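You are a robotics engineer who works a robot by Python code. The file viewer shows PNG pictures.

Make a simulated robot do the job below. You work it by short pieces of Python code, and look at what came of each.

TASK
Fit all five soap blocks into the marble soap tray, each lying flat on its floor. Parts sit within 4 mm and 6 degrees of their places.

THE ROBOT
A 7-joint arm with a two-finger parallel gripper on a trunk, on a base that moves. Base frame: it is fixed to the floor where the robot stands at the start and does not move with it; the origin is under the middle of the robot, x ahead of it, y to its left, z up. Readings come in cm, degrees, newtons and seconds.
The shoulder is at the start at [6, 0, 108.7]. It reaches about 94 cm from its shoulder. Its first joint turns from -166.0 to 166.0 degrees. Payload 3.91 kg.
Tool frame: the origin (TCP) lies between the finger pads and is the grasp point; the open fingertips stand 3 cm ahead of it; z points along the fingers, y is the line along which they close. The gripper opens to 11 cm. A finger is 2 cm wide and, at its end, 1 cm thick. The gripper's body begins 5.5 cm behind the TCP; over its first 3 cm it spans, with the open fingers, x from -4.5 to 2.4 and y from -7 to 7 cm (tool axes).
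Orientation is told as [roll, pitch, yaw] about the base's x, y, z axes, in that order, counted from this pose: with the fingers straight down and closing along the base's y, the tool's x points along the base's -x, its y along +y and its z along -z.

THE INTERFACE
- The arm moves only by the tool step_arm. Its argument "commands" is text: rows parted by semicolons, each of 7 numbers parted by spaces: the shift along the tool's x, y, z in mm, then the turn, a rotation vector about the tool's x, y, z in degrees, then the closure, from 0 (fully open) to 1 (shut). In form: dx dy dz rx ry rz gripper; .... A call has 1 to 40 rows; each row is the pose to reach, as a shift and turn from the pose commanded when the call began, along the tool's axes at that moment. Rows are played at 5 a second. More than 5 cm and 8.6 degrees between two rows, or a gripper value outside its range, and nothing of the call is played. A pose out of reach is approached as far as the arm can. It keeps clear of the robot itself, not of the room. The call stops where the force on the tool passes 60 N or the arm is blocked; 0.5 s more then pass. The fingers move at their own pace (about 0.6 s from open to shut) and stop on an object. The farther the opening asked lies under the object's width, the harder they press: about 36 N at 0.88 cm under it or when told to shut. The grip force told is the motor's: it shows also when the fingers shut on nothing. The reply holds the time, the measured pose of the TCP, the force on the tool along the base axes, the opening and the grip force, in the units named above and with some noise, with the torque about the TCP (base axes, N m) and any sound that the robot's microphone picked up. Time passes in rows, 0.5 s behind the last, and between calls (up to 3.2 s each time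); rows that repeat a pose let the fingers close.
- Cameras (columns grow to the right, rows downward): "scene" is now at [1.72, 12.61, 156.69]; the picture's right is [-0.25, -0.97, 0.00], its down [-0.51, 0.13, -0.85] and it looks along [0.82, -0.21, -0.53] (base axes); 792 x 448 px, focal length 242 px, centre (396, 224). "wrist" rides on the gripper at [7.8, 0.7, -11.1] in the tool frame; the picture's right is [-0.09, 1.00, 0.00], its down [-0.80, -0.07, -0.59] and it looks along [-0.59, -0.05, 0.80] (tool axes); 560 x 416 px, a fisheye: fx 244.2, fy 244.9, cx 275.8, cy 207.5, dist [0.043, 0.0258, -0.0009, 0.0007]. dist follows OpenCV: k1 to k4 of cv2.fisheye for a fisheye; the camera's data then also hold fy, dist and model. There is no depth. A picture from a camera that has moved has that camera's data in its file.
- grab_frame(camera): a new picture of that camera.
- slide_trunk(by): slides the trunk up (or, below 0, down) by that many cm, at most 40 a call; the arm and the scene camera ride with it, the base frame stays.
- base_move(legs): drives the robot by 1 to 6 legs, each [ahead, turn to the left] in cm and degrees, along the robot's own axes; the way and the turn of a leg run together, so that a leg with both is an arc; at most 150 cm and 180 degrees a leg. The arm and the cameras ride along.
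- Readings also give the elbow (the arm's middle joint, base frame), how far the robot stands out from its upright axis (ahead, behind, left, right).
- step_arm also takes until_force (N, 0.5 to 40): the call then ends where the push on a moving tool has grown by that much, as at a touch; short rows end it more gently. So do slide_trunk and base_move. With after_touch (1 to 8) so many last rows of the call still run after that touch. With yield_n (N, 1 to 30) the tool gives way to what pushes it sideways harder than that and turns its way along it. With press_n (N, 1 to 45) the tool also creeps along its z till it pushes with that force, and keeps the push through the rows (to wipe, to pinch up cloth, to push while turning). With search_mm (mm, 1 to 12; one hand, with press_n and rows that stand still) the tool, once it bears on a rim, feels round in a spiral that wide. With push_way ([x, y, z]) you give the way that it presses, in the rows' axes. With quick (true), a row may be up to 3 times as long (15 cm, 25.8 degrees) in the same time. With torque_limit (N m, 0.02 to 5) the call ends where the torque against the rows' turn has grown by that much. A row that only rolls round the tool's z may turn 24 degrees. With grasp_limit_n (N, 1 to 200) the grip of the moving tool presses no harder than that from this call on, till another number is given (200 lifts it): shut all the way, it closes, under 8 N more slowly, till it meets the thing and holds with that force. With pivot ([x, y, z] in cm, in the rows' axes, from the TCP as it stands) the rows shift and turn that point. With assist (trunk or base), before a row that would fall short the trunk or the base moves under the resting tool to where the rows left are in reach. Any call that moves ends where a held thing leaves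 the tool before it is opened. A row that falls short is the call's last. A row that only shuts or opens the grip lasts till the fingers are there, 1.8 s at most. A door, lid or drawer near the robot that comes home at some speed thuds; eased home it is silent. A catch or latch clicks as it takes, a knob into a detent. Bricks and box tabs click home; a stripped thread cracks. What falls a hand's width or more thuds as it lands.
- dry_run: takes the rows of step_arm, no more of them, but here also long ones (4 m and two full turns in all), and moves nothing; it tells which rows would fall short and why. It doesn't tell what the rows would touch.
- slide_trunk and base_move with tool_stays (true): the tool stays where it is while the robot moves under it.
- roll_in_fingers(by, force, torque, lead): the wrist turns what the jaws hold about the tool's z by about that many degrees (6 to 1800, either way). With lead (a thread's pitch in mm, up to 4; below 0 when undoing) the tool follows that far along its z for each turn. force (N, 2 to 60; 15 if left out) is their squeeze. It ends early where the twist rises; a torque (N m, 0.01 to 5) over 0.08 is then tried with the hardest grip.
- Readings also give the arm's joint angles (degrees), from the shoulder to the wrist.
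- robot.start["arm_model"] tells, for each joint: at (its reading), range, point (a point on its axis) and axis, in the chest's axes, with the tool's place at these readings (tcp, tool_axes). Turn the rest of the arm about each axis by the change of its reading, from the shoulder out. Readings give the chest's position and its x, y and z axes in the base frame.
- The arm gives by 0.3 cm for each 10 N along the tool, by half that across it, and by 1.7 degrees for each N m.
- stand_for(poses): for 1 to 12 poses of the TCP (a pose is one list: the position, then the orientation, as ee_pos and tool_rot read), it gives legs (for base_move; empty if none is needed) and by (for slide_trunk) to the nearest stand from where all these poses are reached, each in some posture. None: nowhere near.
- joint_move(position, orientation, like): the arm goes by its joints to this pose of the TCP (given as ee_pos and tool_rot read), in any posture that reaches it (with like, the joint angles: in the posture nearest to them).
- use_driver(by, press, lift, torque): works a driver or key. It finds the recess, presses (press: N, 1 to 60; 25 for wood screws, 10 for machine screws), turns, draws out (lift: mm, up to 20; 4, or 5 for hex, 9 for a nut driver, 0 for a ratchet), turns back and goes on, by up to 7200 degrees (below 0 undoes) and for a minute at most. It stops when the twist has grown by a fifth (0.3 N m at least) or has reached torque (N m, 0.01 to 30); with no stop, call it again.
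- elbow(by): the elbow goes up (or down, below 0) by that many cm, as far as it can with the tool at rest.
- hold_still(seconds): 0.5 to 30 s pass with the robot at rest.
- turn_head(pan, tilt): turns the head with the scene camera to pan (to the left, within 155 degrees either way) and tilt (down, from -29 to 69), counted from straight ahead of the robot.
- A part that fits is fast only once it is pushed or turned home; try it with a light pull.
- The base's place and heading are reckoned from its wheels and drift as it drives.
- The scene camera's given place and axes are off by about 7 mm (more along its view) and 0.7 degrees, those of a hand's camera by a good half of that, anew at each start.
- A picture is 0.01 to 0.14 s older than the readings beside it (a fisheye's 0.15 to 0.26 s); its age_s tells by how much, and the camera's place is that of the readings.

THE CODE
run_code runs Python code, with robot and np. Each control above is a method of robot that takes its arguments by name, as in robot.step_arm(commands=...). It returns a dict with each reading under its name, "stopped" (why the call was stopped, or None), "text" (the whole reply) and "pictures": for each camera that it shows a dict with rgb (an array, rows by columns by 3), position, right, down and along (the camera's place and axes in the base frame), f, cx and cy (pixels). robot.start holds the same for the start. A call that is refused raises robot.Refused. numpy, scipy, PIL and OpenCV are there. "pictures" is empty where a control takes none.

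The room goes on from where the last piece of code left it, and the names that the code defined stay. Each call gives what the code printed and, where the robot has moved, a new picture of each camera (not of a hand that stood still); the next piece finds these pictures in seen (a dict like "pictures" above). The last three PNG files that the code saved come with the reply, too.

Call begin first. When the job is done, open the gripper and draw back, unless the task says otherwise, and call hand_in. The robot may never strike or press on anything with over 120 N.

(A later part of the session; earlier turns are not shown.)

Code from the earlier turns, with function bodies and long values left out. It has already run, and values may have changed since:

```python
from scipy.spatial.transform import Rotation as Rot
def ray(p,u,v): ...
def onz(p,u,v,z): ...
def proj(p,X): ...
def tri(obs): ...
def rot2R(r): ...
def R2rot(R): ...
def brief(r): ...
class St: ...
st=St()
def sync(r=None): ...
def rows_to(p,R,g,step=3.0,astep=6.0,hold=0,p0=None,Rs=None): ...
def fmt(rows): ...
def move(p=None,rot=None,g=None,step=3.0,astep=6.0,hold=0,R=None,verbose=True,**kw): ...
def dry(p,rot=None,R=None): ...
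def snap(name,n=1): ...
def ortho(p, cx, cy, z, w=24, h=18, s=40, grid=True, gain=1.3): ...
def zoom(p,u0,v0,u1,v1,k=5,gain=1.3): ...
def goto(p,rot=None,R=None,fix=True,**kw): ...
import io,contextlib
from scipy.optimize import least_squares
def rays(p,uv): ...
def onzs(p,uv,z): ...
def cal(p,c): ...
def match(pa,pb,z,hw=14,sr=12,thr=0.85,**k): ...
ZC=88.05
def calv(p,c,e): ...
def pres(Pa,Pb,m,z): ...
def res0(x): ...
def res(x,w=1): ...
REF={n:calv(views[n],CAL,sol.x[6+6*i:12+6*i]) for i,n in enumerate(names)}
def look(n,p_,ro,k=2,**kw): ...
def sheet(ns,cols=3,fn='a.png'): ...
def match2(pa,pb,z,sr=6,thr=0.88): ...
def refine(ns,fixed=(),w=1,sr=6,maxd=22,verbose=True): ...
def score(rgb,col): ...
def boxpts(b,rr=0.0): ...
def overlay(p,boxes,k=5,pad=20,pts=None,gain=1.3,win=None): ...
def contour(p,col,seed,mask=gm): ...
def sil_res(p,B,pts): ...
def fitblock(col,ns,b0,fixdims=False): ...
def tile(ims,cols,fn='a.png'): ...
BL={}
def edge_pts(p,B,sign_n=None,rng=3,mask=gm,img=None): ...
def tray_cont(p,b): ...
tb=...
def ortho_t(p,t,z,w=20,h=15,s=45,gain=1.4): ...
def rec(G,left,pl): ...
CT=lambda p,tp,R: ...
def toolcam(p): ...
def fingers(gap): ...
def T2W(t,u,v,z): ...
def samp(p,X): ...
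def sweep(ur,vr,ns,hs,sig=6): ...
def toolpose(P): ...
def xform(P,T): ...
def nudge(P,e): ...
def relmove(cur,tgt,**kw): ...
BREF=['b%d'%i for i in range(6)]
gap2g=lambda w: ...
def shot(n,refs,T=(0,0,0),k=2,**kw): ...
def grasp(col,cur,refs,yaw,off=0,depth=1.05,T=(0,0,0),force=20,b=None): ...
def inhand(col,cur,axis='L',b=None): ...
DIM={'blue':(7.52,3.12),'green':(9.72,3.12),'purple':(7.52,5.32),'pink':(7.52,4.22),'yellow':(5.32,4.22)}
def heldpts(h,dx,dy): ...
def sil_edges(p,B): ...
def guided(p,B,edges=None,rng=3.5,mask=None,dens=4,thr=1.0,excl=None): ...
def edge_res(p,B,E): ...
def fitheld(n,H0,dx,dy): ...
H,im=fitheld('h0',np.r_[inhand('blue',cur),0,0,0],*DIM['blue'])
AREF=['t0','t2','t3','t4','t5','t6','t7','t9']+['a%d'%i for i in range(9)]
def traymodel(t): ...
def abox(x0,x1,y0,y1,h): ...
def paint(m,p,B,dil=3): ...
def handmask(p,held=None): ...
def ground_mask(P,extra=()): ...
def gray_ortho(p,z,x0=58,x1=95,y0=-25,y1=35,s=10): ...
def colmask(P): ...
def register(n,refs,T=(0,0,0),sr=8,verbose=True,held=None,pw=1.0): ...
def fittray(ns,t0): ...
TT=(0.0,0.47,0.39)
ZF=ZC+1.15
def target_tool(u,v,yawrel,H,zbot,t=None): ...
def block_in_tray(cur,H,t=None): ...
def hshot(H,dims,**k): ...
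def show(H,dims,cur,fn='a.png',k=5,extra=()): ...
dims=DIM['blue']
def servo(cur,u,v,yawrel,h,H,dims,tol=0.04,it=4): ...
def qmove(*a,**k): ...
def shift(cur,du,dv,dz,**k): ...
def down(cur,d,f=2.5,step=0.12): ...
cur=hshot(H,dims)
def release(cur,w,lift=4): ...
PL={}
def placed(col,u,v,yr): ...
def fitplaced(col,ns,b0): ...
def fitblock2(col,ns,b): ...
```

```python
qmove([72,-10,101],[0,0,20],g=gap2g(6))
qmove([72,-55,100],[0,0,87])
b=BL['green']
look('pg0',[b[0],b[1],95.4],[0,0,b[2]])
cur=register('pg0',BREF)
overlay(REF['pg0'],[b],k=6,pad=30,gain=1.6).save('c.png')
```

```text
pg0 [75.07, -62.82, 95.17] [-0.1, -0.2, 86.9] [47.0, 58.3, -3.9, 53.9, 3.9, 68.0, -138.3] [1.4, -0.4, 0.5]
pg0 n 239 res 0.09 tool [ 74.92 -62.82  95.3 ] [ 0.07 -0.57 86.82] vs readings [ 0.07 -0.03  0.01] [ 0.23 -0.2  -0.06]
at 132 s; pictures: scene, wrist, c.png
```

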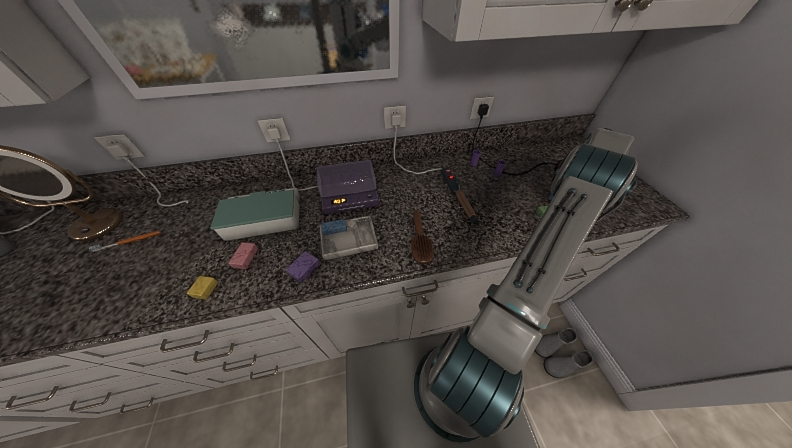

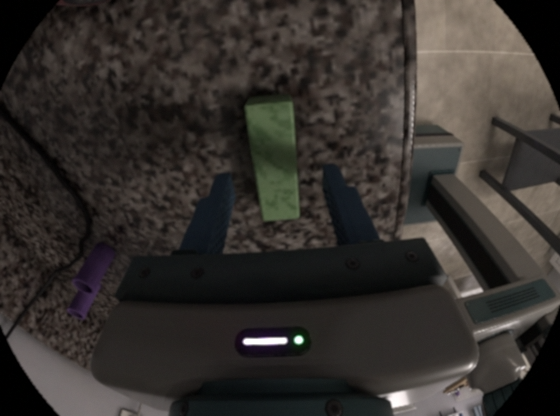

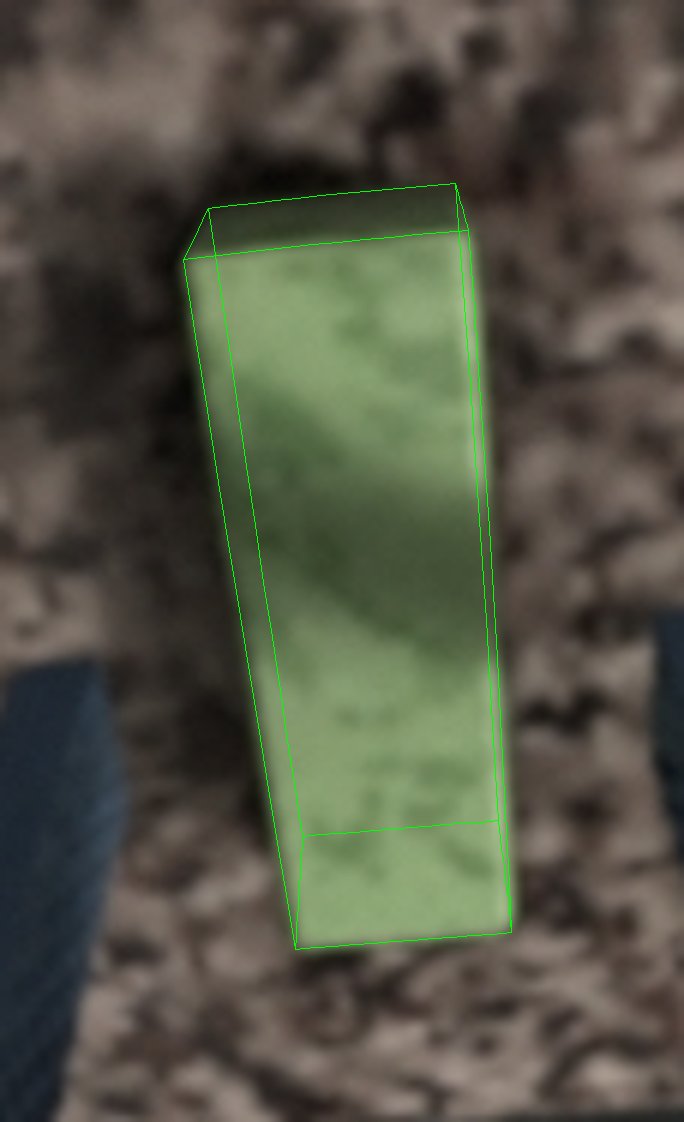

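```python
def grasp(col,cur,refs,yaw,off=0,depth=1.05,T=(0,0,0),force=20,b=None):
    b=BL[col] if b is None else b
    a=np.radians(yaw); R=rot2R([0,0,yaw]); tgt=(np.array([b[0]+off*np.cos(a),b[1]+off*np.sin(a),ZC+2.75-depth+3])-R@[0,0.05,0],R)
    r=relmove(cur,tgt,step=0.6,hold=2,until_force=5)
    assert not r['stopped']
    cur=shot(col+'_pre',refs,T); print('err',(cur[0]-tgt[0]).round(2))
    if np.linalg.norm(cur[0]-tgt[0])>0.12:
        relmove(cur,tgt,step=0.6,hold=2); cur=shot(col+'_pre',refs,T); print('err',(cur[0]-tgt[0]).round(2))
    r=qmove(g=1.0,hold=6,grasp_limit_n=force); print('gap',r['finger_gap'],r['gripper_force'],r['wrist_force'])
    cur=shot(col+'_closed',refs,T)
    return cur
cur=grasp('green',cur,BREF,BL['green'][2]); dims=DIM['green']
H0=np.r_[inhand('green',cur),0,0,0]; H0[1]=0.05; print(H0)
assert abs(st.last['finger_gap']-3.1)<0.3
r=qmove(st.p+[0,0,2],step=0.7); r=qmove(st.p+[0,0,6.5],step=2); print(r['finger_gap'])
qmove([70,-10,101],[0,0,95],step=2.5)
look('h1',[72.5,6,98],[0,0,95])
H,im=fitheld('h1',H0,*dims)
cur=hshot(H,dims); t_,Es=fittray([st.n],tb)
im.save('c.png'); show(H,dims,cur,'d.png')
```

```text
green_pre n 177 res 0.1 tool [ 75.05 -62.95  92.56] [-0.07  0.26 87.05] vs readings [-0.   -0.07 -0.02] [ 0.25 -0.16 -0.05]
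err [ 0.   -0.05 -0.19]
green_pre n 184 res 0.11 tool [ 75.08 -62.86  92.73] [-0.02  0.25 87.06] vs readings [ 0.14 -0.11  0.07] [ 0.15 -0.14 -0.17]
err [ 0.03  0.03 -0.02]
gap 3.17 17.1 [-0.8, 0.1, 0.5]
green_closed n 245 res 0.09 tool [ 75.04 -62.91  92.78] [ 0.01  0.2  87.07] vs readings [ 0.13 -0.11  0.08] [ 0.15 -0.17 -0.15]
[-0.02622957  0.05        3.35098094  0.          0.          0.        ]
3.17
h1 [72.77, 5.85, 97.77] [-0.2, 0.0, 94.8] [-15.7, 24.4, 8.7, 113.9, -5.5, 41.8, -68.0] [0.8, 0.2, -1.3]
held [-0.02  0.07  3.34 -0.   -0.02 -0.39] res 0.26 51
s9 n 404 res 0.07 tool [72.62  6.35 97.78] [-0.08 -0.2  95.08] vs readings [-0.07  0.07  0.04] [ 0.16 -0.27 -0.12]
   block u,v,h,tilt,yaw [-3.52 -2.57  3.87 -0.08 -0.22 90.04] F [-0.45, -0.22, -1.19] gap 3.17
tray [75.79  9.26  5.34] d [-0.02 -0.01 -0.09] res 0.35 56
at 148 s; pictures: scene, wrist, c.png, d.png
```

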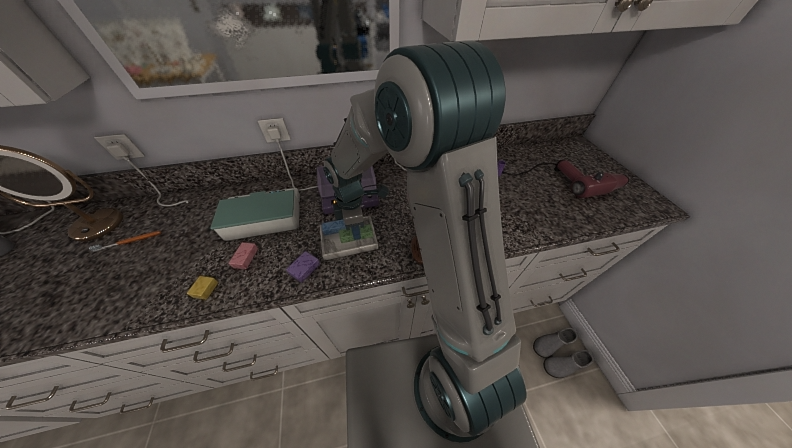

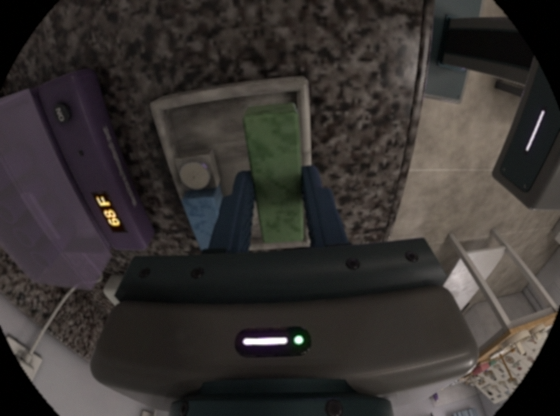

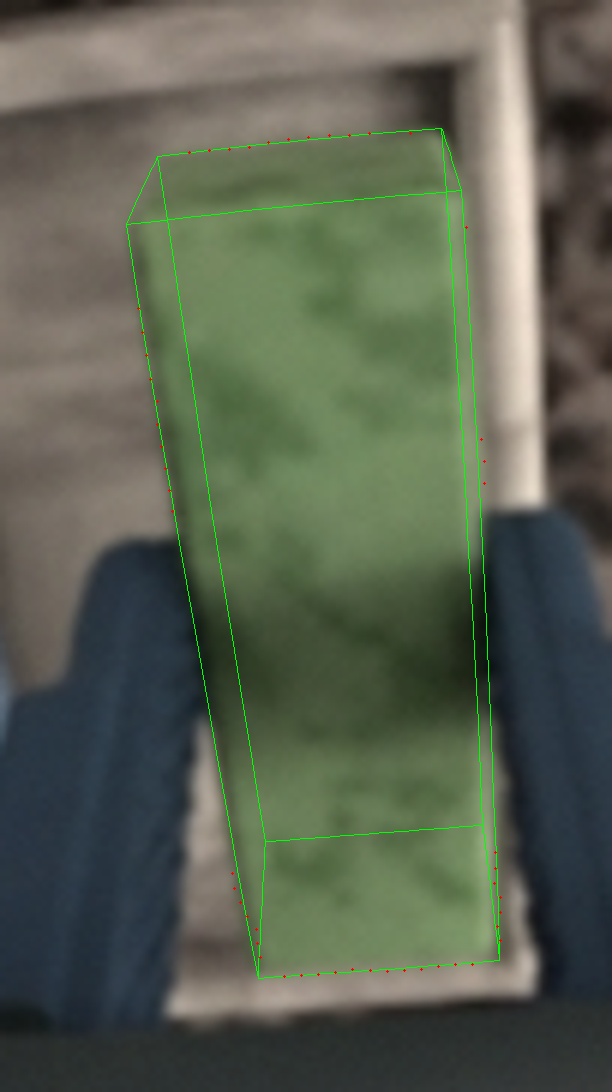

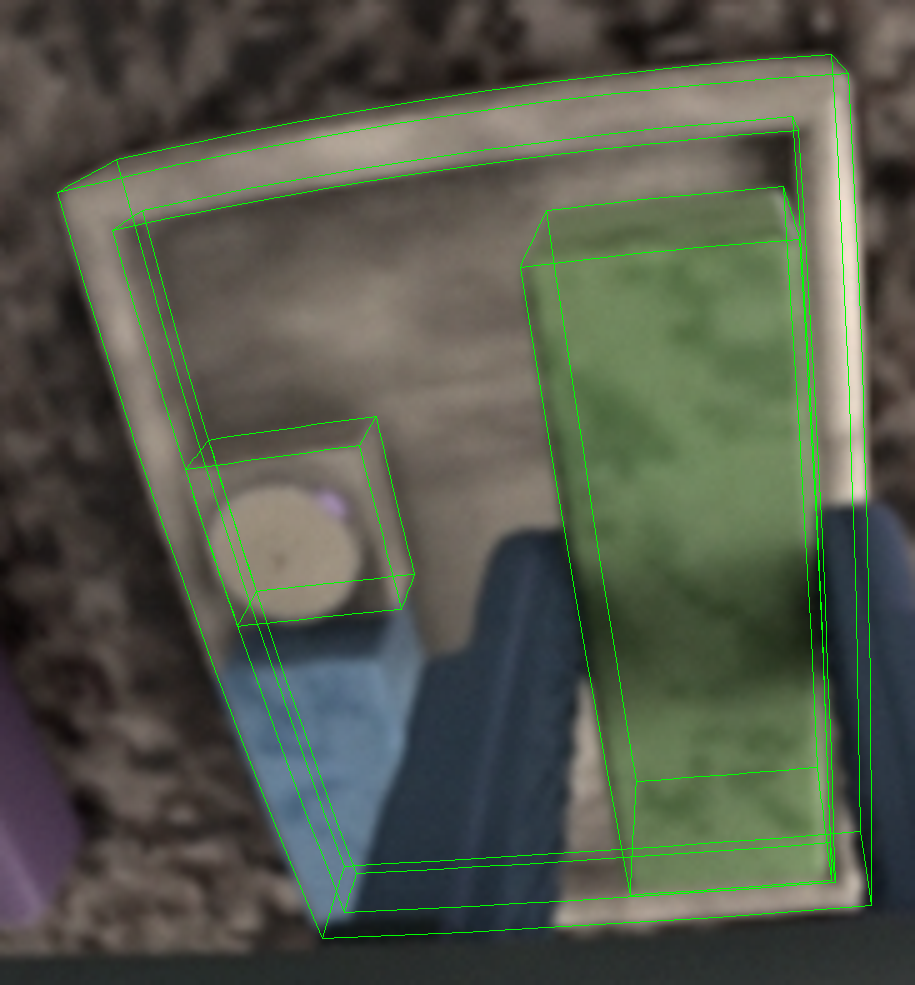

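```python
cur=servo(cur,-3.6,-2.5,90,1.6,H,dims,tol=0.08,it=2)
r=down(cur,block_in_tray(cur,H)[2]-0.25,f=3,step=0.2); cur=hshot(H,dims)
cur=servo(cur,-3.8,-2.7,90,0.2,H,dims,tol=0.05,it=2)
show(H,dims,cur,'d.png')
```

```text
s10 n 330 res 0.08 tool [72.44  6.59 95.5 ] [-0.06 -0.18 95.1 ] vs readings [-0.09  0.04 -0.  ] [ 0.15 -0.3  -0.06]
   block u,v,h,tilt,yaw [-3.67 -2.33  1.59 -0.05 -0.2  90.05] F [0.02, -0.34, -0.55] gap 3.17
s11 n 344 res 0.08 tool [72.61  6.35 95.47] [-0.13 -0.21 95.09] vs readings [-0.05 -0.12 -0.06] [ 0.14 -0.2  -0.09]
   block u,v,h,tilt,yaw [-3.52 -2.57  1.56 -0.13 -0.23 90.05] F [-0.16, 0.08, -0.95] gap 3.17
s12 n 318 res 0.08 tool [72.55  6.48 94.21] [-0.1  -0.2  95.09] vs readings [-0.06 -0.04 -0.03] [ 0.09 -0.23 -0.08]
   block u,v,h,tilt,yaw [-3.57 -2.44  0.3  -0.1  -0.21 90.05] F [-0.08, 0.05, -0.72] gap 3.17
s13 n 337 res 0.08 tool [72.31  6.19 94.18] [-0.01  0.26 95.08] vs readings [ 0.06 -0.05 -0.  ] [ 0.03 -0.26 -0.19]
   block u,v,h,tilt,yaw [-3.85 -2.73  0.26 -0.01  0.25 90.04] F [-0.11, -0.01, -0.83] gap 3.17
at 154 s; pictures: scene, wrist, d.png
```

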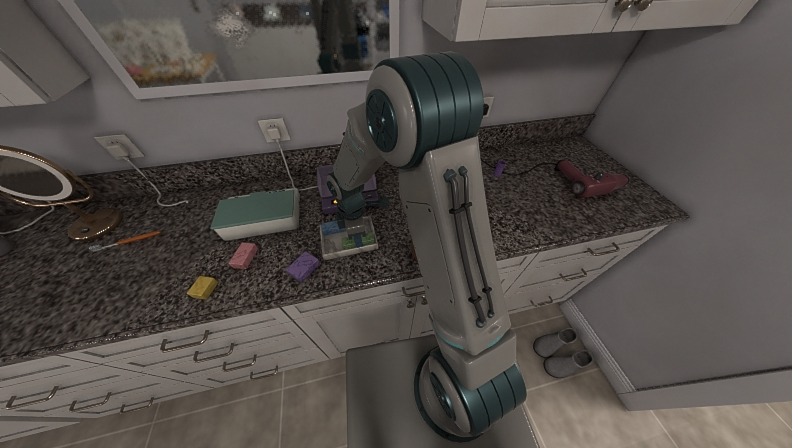

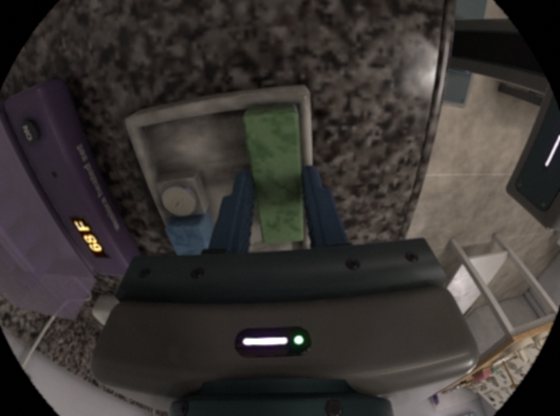

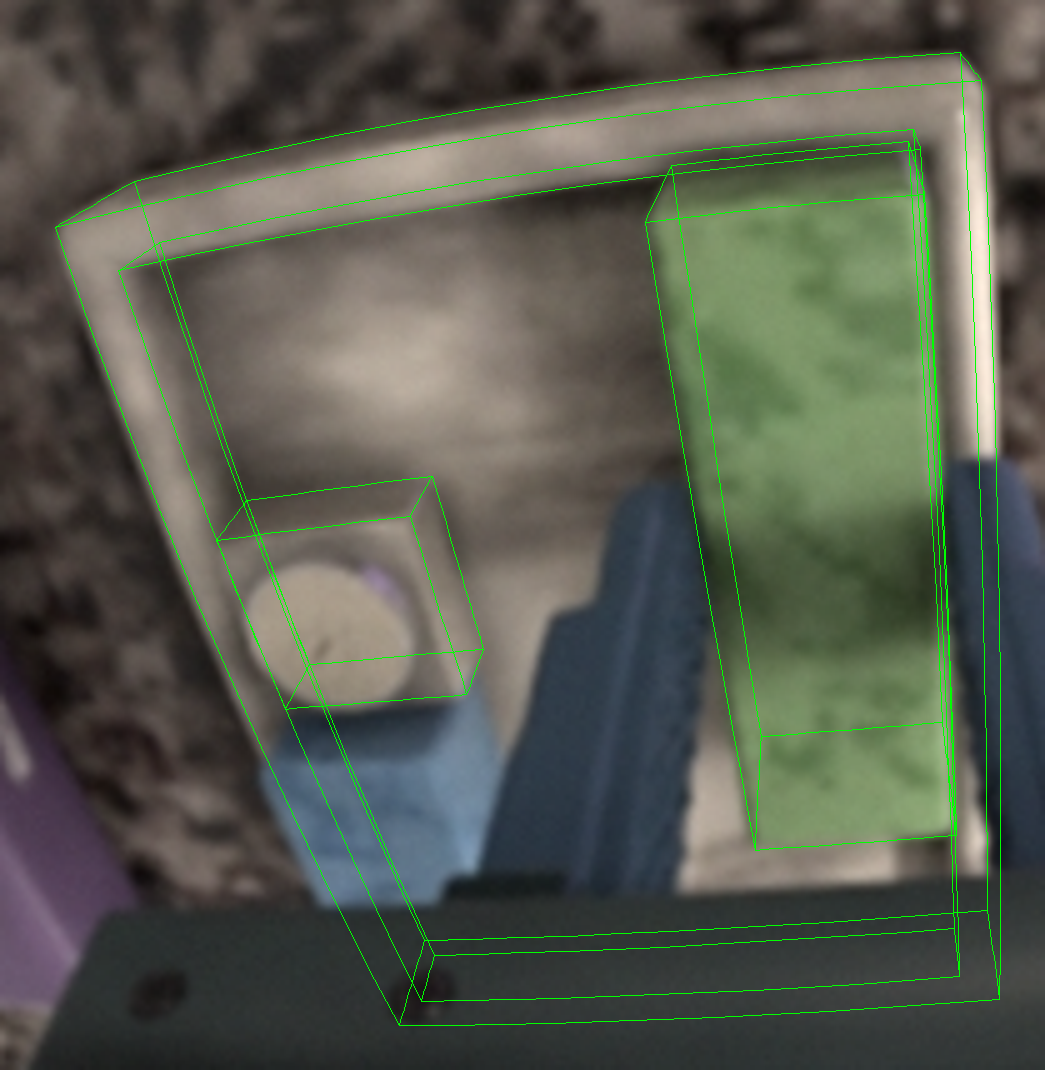

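```python
def Fnow():
    r=robot.hold_still(seconds=0.8); st.last=r
    return Rot.from_euler('z',-tb[2]+TT[2],degrees=True).apply(r['mean force'])
def snug(cur,du,dv,F0,thr=1.3,n=8):
    d=np.array([du,dv,0.]); d/=np.linalg.norm(d)
    for i in range(n):
        F=Fnow()-F0; print('   snug',i,F.round(1))
        if -F@d>thr: return True
        shift(cur,du,dv,0,step=0.2)
    return False
F0=np.array([0,0,-0.85])
print(snug(cur,0,-0.05,F0)); cur=hshot(H,dims)
print(snug(cur,-0.05,0,F0)); cur=hshot(H,dims)
```

```text
snug 0 [0.  0.2 0.1]
   snug 1 [ 0.2  0.7 -0.2]
   snug 2 [ 0.1  0.5 -0.2]
   snug 3 [0.2 2.  0.6]
True
s14 n 325 res 0.09 tool [72.29  6.12 94.11] [-0.04  0.16 95.17] vs readings [-0.04 -0.17 -0.03] [ 0.09 -0.22 -0.15]
   block u,v,h,tilt,yaw [-3.87 -2.8   0.19 -0.04  0.14 90.13] F [-0.14, 2.21, 0.07] gap 3.17
   snug 0 [-0.2  2.8  0.5]
   snug 1 [0.1 2.6 0.4]
   snug 2 [ 1.6  2.1 -0.8]
True
s15 n 342 res 0.09 tool [72.22  6.1  94.13] [-0.12  0.1  95.26] vs readings [ 0.01 -0.08 -0.09] [ 0.05 -0.2  -0.12]
   block u,v,h,tilt,yaw [-3.94 -2.8   0.22 -0.12  0.08 90.22] F [1.24, 2.31, -1.48] gap 3.17
at 163 s; pictures: scene, wrist
```

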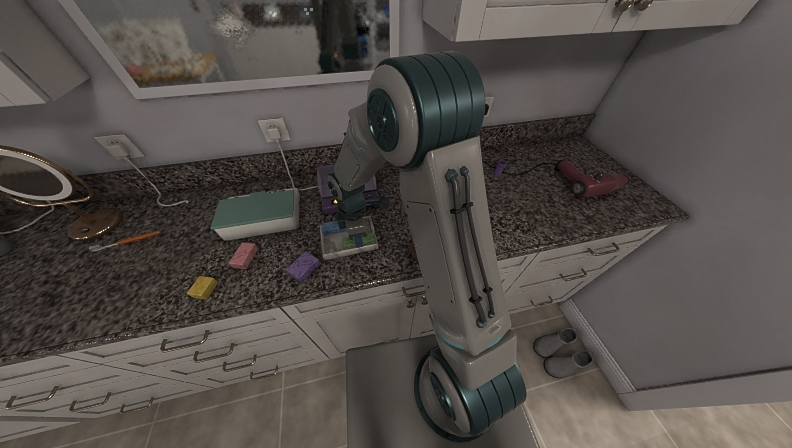

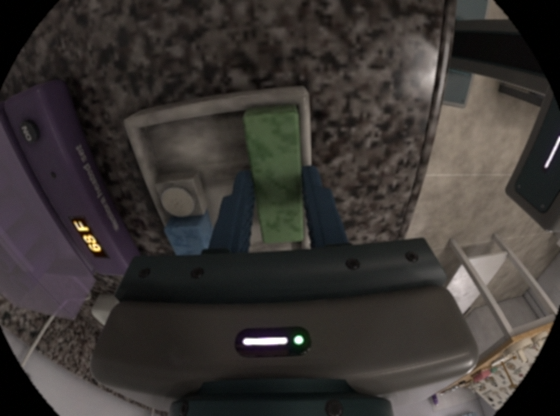

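```python
shift(cur,0.01,0.03,0,step=0.2)
r=down(cur,0.5,f=4,step=0.08); cur=hshot(H,dims)
assert block_in_tray(cur,H)[2]<0.15
release(cur,3.17,5)
qmove([74,9,99],[0,0,50],g=0)
look('c1',[77,9,98],[0,0,0]); register('c1',AREF,TT)
t_,Es=fittray(['c1'],tb)
PL['blue']=fitplaced('blue',['c1'],PL['blue']); PL['green']=fitplaced('green',['c1'],placed('green',-3.9,-2.8,90))
overlay(REF['c1'],traymodel(tb)+list(PL.values()),k=5,pad=10,gain=1.5).save('c.png')
```

```text
STOPPED stopped in row 6: the force on the tool changed by as much as was aske [72.27, 5.64, 94.03] [1.0, -0.7, 0.2] [0.01, -0.02, 0.03]
s16 n 324 res 0.08 tool [72.23  6.12 93.96] [-0.07  0.25 95.13] vs readings [-0.04 -0.02 -0.03] [ 0.09 -0.17 -0.06]
   block u,v,h,tilt,yaw [-3.93 -2.8   0.04 -0.06  0.24 90.09] F [0.44, -0.62, 0.37] gap 3.17
gap 4.03 [-0.3, -0.2, 0.3]
c1 [77.15, 8.92, 97.82] [-0.1, 0.5, -0.2] [-32.5, 31.0, -11.0, 102.7, 7.8, 47.6, 17.1] [-0.4, -0.1, 1.3]
c1 n 337 res 0.06 tool [77.01  9.37 97.76] [-0.07  0.43  0.02] vs readings [ 0.02 -0.1  -0.12] [ 0.03  0.02 -0.09]
tray [75.78  9.27  5.46] d [-0.03 -0.    0.03] res 0.11 75
blue u,v,yaw [3.87 3.85] 90.21
green u,v,yaw [-4.03 -2.85] 89.64
at 173 s; pictures: scene, wrist, c.png
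```

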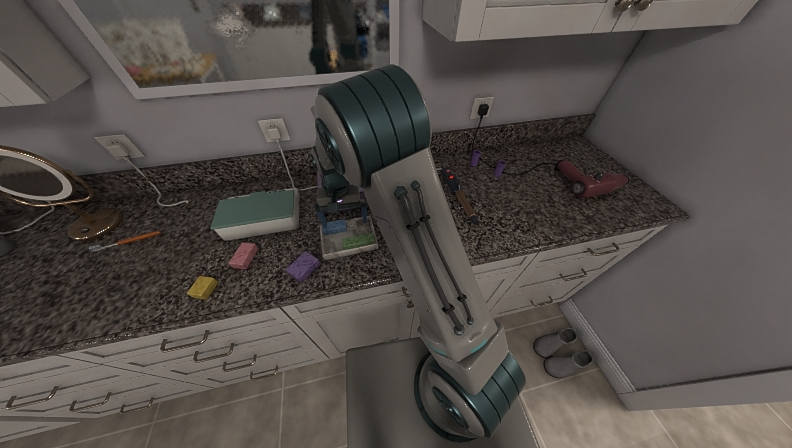

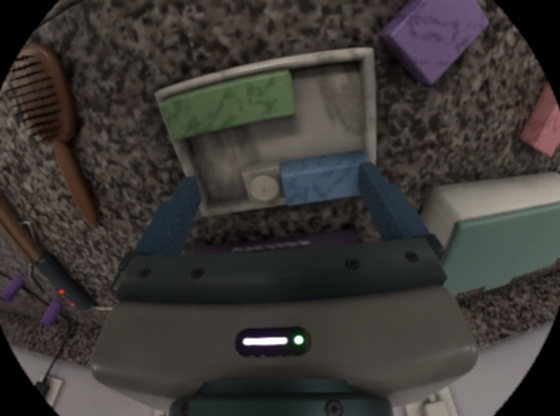

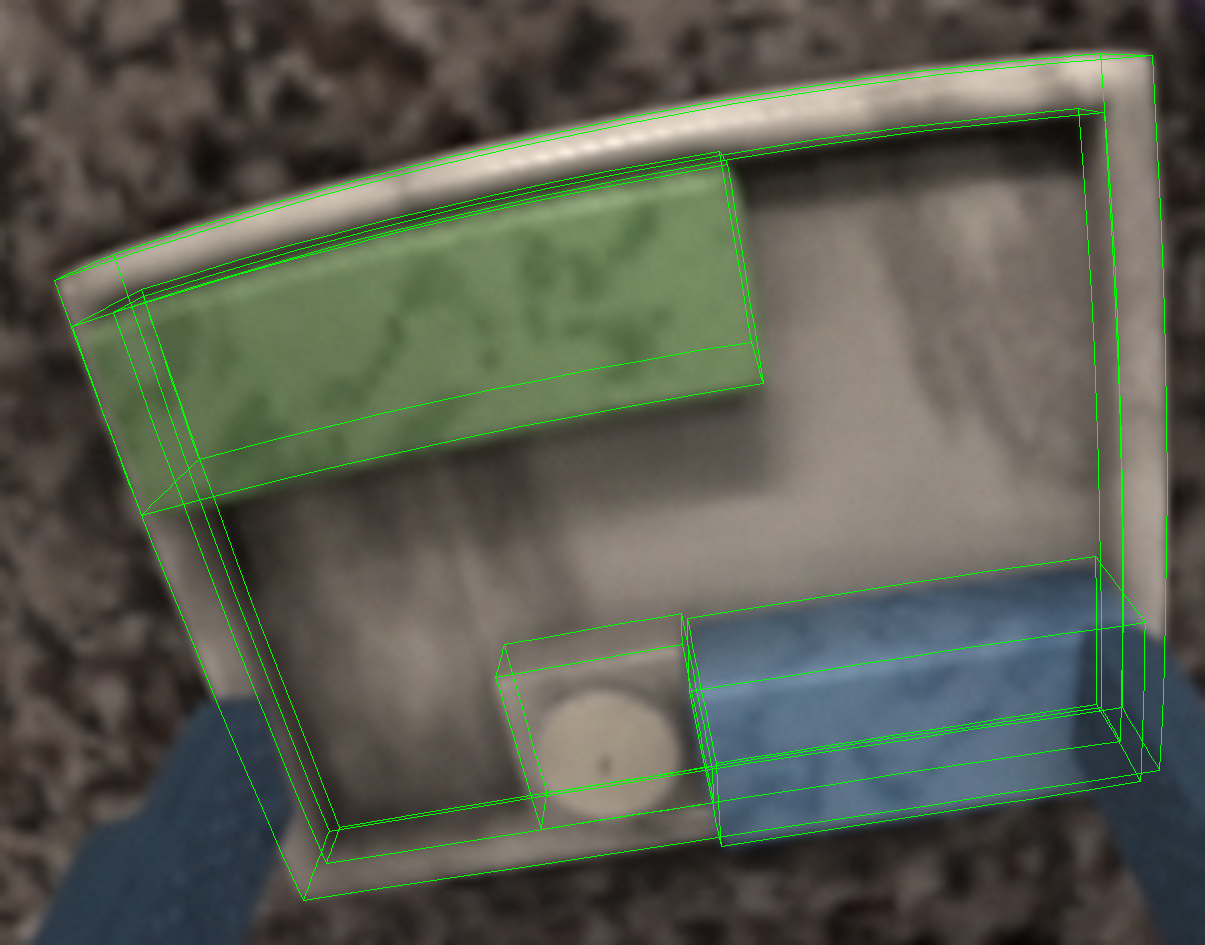

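```python
def odo(X): 
    return Rot.from_euler('z',-TT[2],degrees=True).apply(np.array(X,float)-[70+TT[0],TT[1],0])+[70,0,0]
b=BL['purple']; a=np.radians(b[2])
qmove([70,20,99],[0,0,-30],g=gap2g(8))
look('pp0',odo([b[0]+0.75*np.cos(a),b[1]+0.75*np.sin(a),95.6]),[0,0,b[2]-TT[2]])
cur=register('pp0',AREF,TT)
overlay(REF['pp0'],[b],k=6,pad=30,gain=1.6).save('c.png')
```

```text
pp0 [67.65, 21.83, 95.73] [-0.3, -0.1, -43.0] [-58.2, 32.7, -20.2, 105.9, 15.3, 44.3, 72.0] [0.0, 0.3, 0.3]
pp0 n 407 res 0.06 tool [67.44 22.13 95.51] [ -0.25  -0.25 -42.71] vs readings [ 0.01 -0.13 -0.17] [ 0.05 -0.05 -0.05]
at 176 s; pictures: scene, wrist, c.png
```

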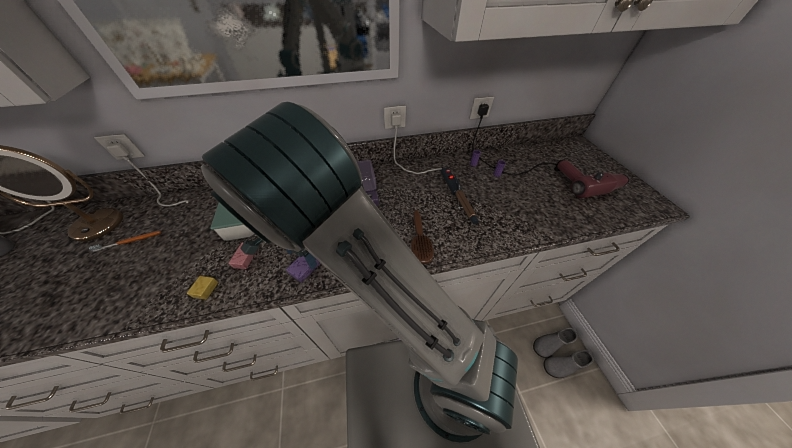

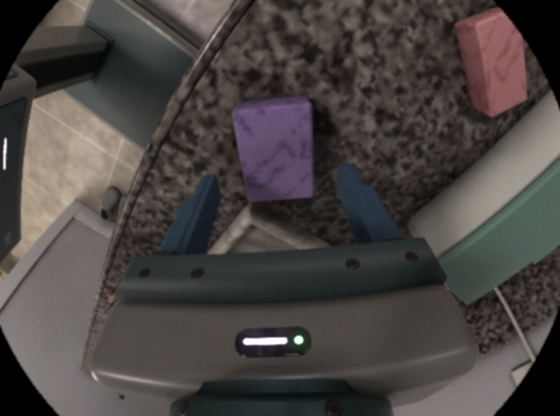

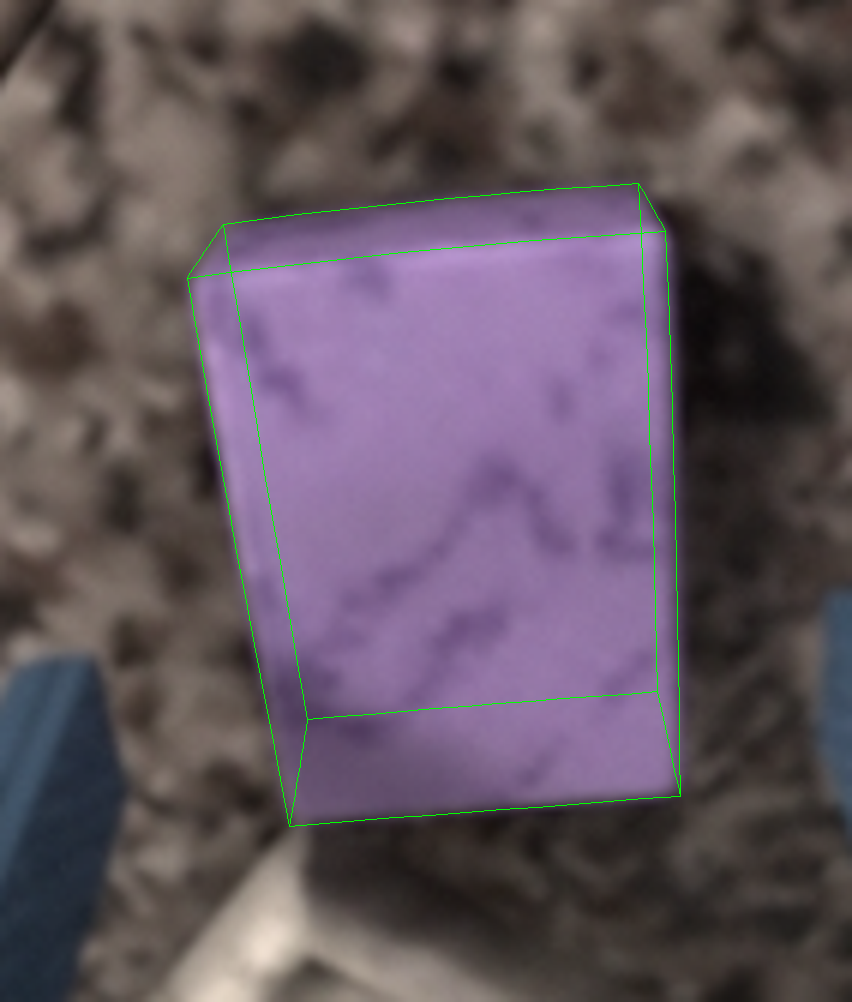

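```python
cur=grasp('purple',cur,AREF,BL['purple'][2],off=0.75,T=TT,force=24); dims=DIM['purple']
H0=np.r_[inhand('purple',cur),0,0,0]; H0[1]=0.05; print(H0)
assert abs(st.last['finger_gap']-5.3)<0.3
r=qmove(st.p+[0,0,2],step=0.7); r=qmove(st.p+[0,0,3.5],step=1.5); print(r['finger_gap'])
tg=target_tool(-1.65,4.95,0,H0,ZF+4.0)
look('h2',odo(tg[0]),[0,0,tb[2]-TT[2]],step=1.5)
H,im=fitheld('h2',H0,*dims)
cur=hshot(H,dims); t_,Es=fittray([st.n],tb)
im.save('c.png'); show(H,dims,cur,'d.png',extra=PL.values())
```

```text
purple_pre n 358 res 0.07 tool [67.25 22.27 92.72] [  0.2    0.02 -42.62] vs readings [ 0.04 -0.21 -0.06] [ 0.08 -0.08 -0.13]
err [-0.04  0.05 -0.03]
gap 5.33 21.0 [0.0, -0.7, 0.2]
purple_closed n 421 res 0.07 tool [67.26 22.26 92.68] [  0.11   0.11 -42.62] vs readings [ 0.02 -0.1  -0.  ] [ 0.11 -0.1   0.03]
[0.69265162 0.05       3.25772262 0.         0.         0.        ]
5.33
h2 [74.67, 13.66, 97.65] [-0.1, 0.3, 4.9] [-37.5, 30.6, -9.5, 103.3, 6.8, 47.0, 18.9] [-0.5, 0.1, -1.4]
held [ 0.64  0.11  3.24  0.02  0.04 -0.25] res 0.21 62
s17 n 557 res 0.05 tool [74.42 14.09 97.61] [0.02 0.3  5.21] vs readings [ 0.09  0.01 -0.07] [0.02 0.01 0.06]
   block u,v,h,tilt,yaw [-1.59  5.04  3.8   0.    0.35  0.03] F [-0.14, -0.29, -0.82] gap 5.33
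tray [75.81  9.24  5.37] d [-0.   -0.03 -0.06] res 0.12 57
at 186 s; pictures: scene, wrist, c.png, d.png
```

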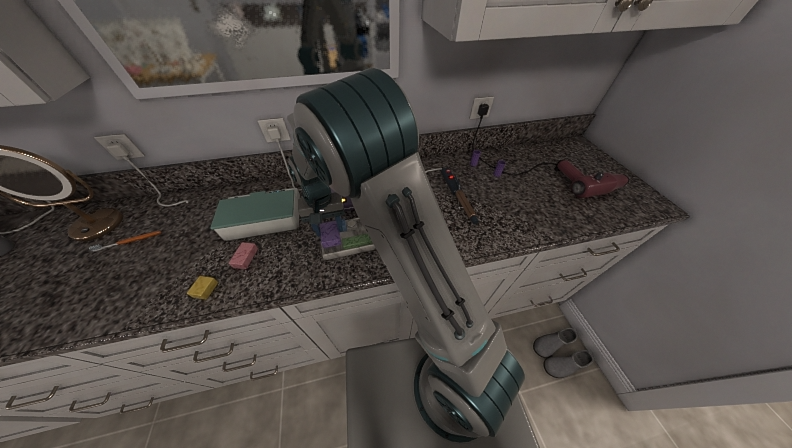

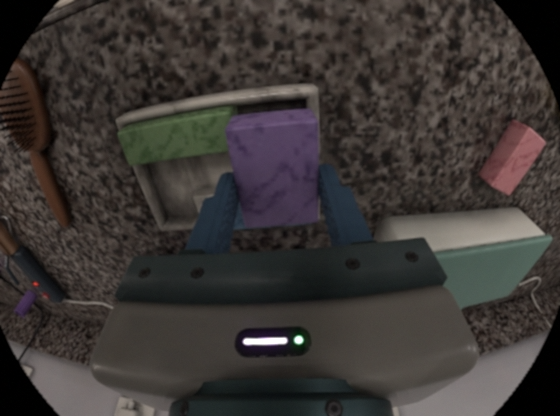

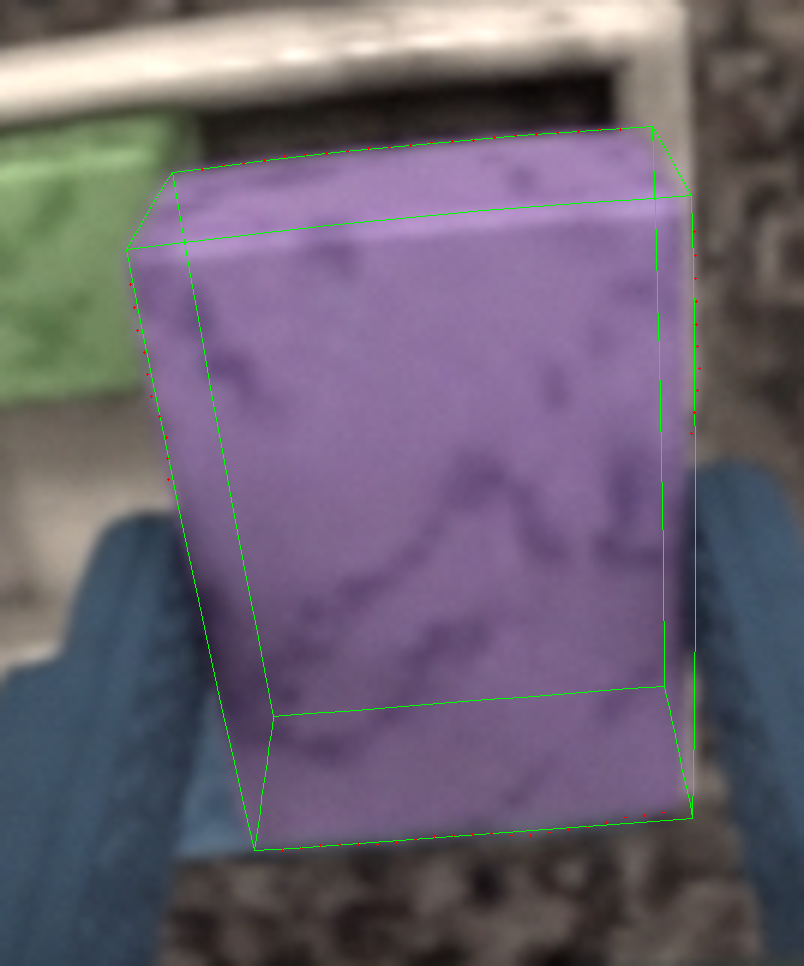

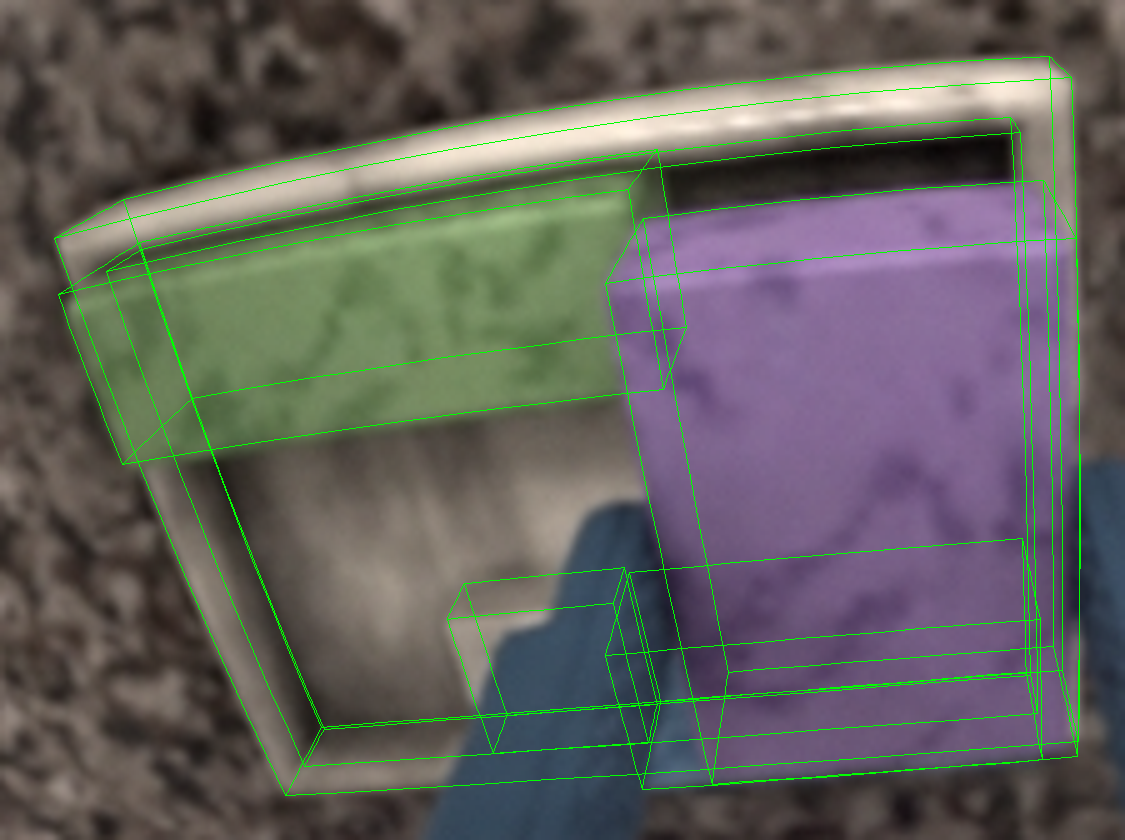

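```python
H[1]=0.06; H[5]=-0.15
def lower(cur,u,v,yr,hs,H,dims,f=3):
    for h in hs:
        e=block_in_tray(cur,H)
        r=shift(cur,0.8*(u-e[0]),0.8*(v-e[1]),h-e[2],step=0.12,until_force=f); cur=hshot(H,dims)
        if r['stopped']: return cur,False
    return cur,True
cur=servo(cur,-1.6,4.89,0,3.15,H,dims,tol=0.05,it=3)
cur,ok=lower(cur,-1.6,4.89,0,[2.9,2.3,1.5,0.9,0.25],H,dims)
show(H,dims,cur,'d.png',extra=PL.values())
```

```text
s18 n 564 res 0.06 tool [74.37 13.92 96.99] [-0.12 -0.2   5.2 ] vs readings [-0.1  -0.19 -0.11] [-0.05 -0.01  0.  ]
   block u,v,h,tilt,yaw [-1.63  4.82  3.18 -0.14 -0.16 -0.08] F [0.02, -0.1, -1.03] gap 5.33
s19 n 543 res 0.05 tool [74.4  14.05 96.94] [-0.12 -0.18  5.21] vs readings [ 0.01  0.06 -0.12] [ 0.02 -0.43 -0.13]
   block u,v,h,tilt,yaw [-1.58  4.94  3.12 -0.14 -0.13 -0.08] F [0.11, 0.1, -1.06] gap 5.33
s20 n 577 res 0.05 tool [74.43 13.97 96.95] [0.   0.25 5.21] vs readings [ 0.02 -0.02 -0.05] [ 0.11 -0.08 -0.14]
   block u,v,h,tilt,yaw [-1.58  4.87  3.14 -0.02  0.3  -0.07] F [0.12, -0.07, -1.09] gap 5.33
s21 n 566 res 0.06 tool [74.42 13.86 96.77] [-0.    0.26  5.21] vs readings [-0.07 -0.   -0.08] [ 0.1  -0.05 -0.06]
   block u,v,h,tilt,yaw [-1.61  4.76  2.96 -0.02  0.3  -0.07] F [-0.11, -0.03, -0.74] gap 5.33
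s22 n 545 res 0.06 tool [74.38 14.02 96.18] [0.   0.28 5.21] vs readings [-0.09 -0.06 -0.09] [ 0.03 -0.03 -0.02]
   block u,v,h,tilt,yaw [-1.63  4.93  2.37 -0.02  0.32 -0.07] F [0.12, 0.03, -1.04] gap 5.33
s23 n 514 res 0.06 tool [74.51 13.95 95.28] [0.01 0.29 5.21] vs readings [ 0.03 -0.09 -0.1 ] [ 0.03 -0.06 -0.11]
   block u,v,h,tilt,yaw [-1.51  4.84  1.47 -0.01  0.33 -0.07] F [-0.14, 0.2, -1.29] gap 5.33
s24 n 496 res 0.06 tool [74.44 14.01 94.71] [0.01 0.27 5.21] vs readings [-0.12 -0.2  -0.11] [ 0.12 -0.04 -0.05]
   block u,v,h,tilt,yaw [-1.58  4.91  0.9  -0.01  0.32 -0.07] F [-0.18, -0.2, -1.15] gap 5.33
s25 n 469 res 0.06 tool [74.37 13.98 94.05] [0.01 0.27 5.21] vs readings [-0.03 -0.07 -0.12] [ 0.04 -0.01 -0.08]
   block u,v,h,tilt,yaw [-1.64  4.89  0.24 -0.01  0.32 -0.07] F [0.18, 0.59, -1.16] gap 5.33
at 199 s; pictures: scene, wrist, d.png
```

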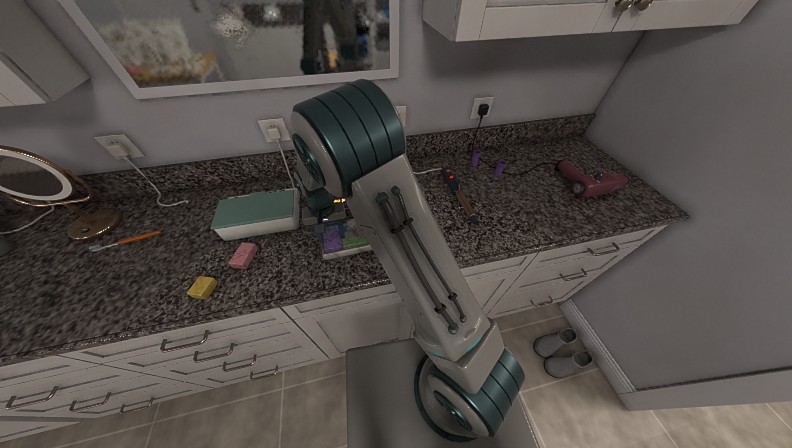

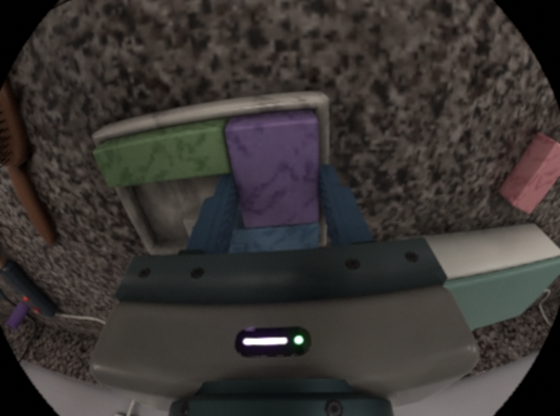

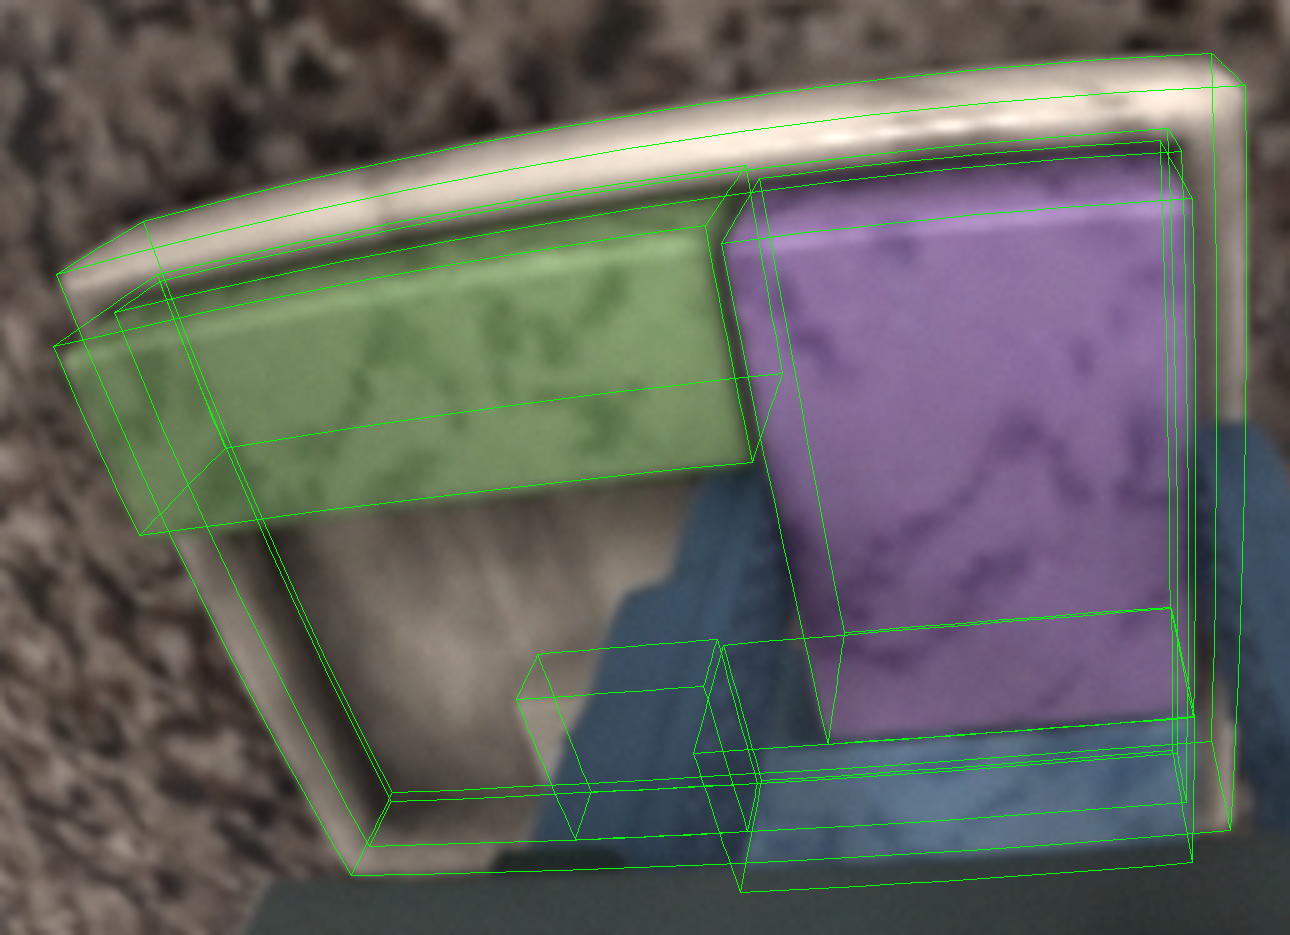

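```python
F0=np.array([0,0,-1.1])
print(snug(cur,0,0.05,F0,thr=1.1,n=6)); cur=hshot(H,dims)
r=down(cur,0.55,f=3.5,step=0.08); cur=hshot(H,dims)
assert block_in_tray(cur,H)[2]<0.15
release(cur,5.33,5)
look('c2',[77,9,98.5],[0,0,0],g=0); register('c2',AREF,TT)
t_,Es=fittray(['c2'],tb)
PL['purple']=placed('purple',-1.65,5.0,0)
for k in PL: PL[k]=fitplaced(k,['c2'],PL[k])
overlay(REF['c2'],traymodel(tb)+list(PL.values()),k=5,pad=10,gain=1.5).save('c.png')
```

```text
snug 0 [ 0.2 -0.2 -0.1]
   snug 1 [ 0.2 -0.2 -0.2]
   snug 2 [-0.5 -0.1 -0.2]
   snug 3 [-0.3  0.1 -0.1]
   snug 4 [-0.1 -1.2 -0.2]
True
s26 n 462 res 0.06 tool [74.38 14.12 94.07] [0.29 0.13 5.32] vs readings [ 0.12 -0.04 -0.08] [ 0.12 -0.05 -0.04]
   block u,v,h,tilt,yaw [-1.61  5.04  0.26  0.27  0.17  0.04] F [-0.01, -1.19, -1.2] gap 5.33
STOPPED stopped in row 5: the force on the tool changed by as much as was aske [74.5, 13.83, 93.88] [0.2, -1.2, 1.0] [-0.06, -0.1, -0.01]
s27 n 460 res 0.06 tool [74.39 14.12 93.89] [0.23 0.09 5.32] vs readings [-0.08 -0.04 -0.14] [ 0.11 -0.15  0.02]
   block u,v,h,tilt,yaw [-1.6   5.04  0.08  0.22  0.13  0.04] F [0.15, -1.17, 1.04] gap 5.33
gap 6.21 [-0.5, 0.4, -0.5]
c2 [76.84, 8.76, 98.64] [0.0, 0.1, 0.3] [-32.3, 29.7, -10.7, 103.3, 7.4, 47.8, 16.8] [0.3, 0.3, 0.9]
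c2 n 378 res 0.05 tool [76.7   9.22 98.51] [0.18 0.09 0.68] vs readings [-0.05 -0.16 -0.14] [ 0.08  0.   -0.07]
tray [75.79  9.25  5.43] d [-0.02 -0.03 -0.  ] res 0.09 58
blue u,v,yaw [3.87 3.85] 90.05
green u,v,yaw [-4.04 -2.84] 89.55
purple u,v,yaw [-1.68  5.03] -0.63
at 212 s; pictures: scene, wrist, c.png
```

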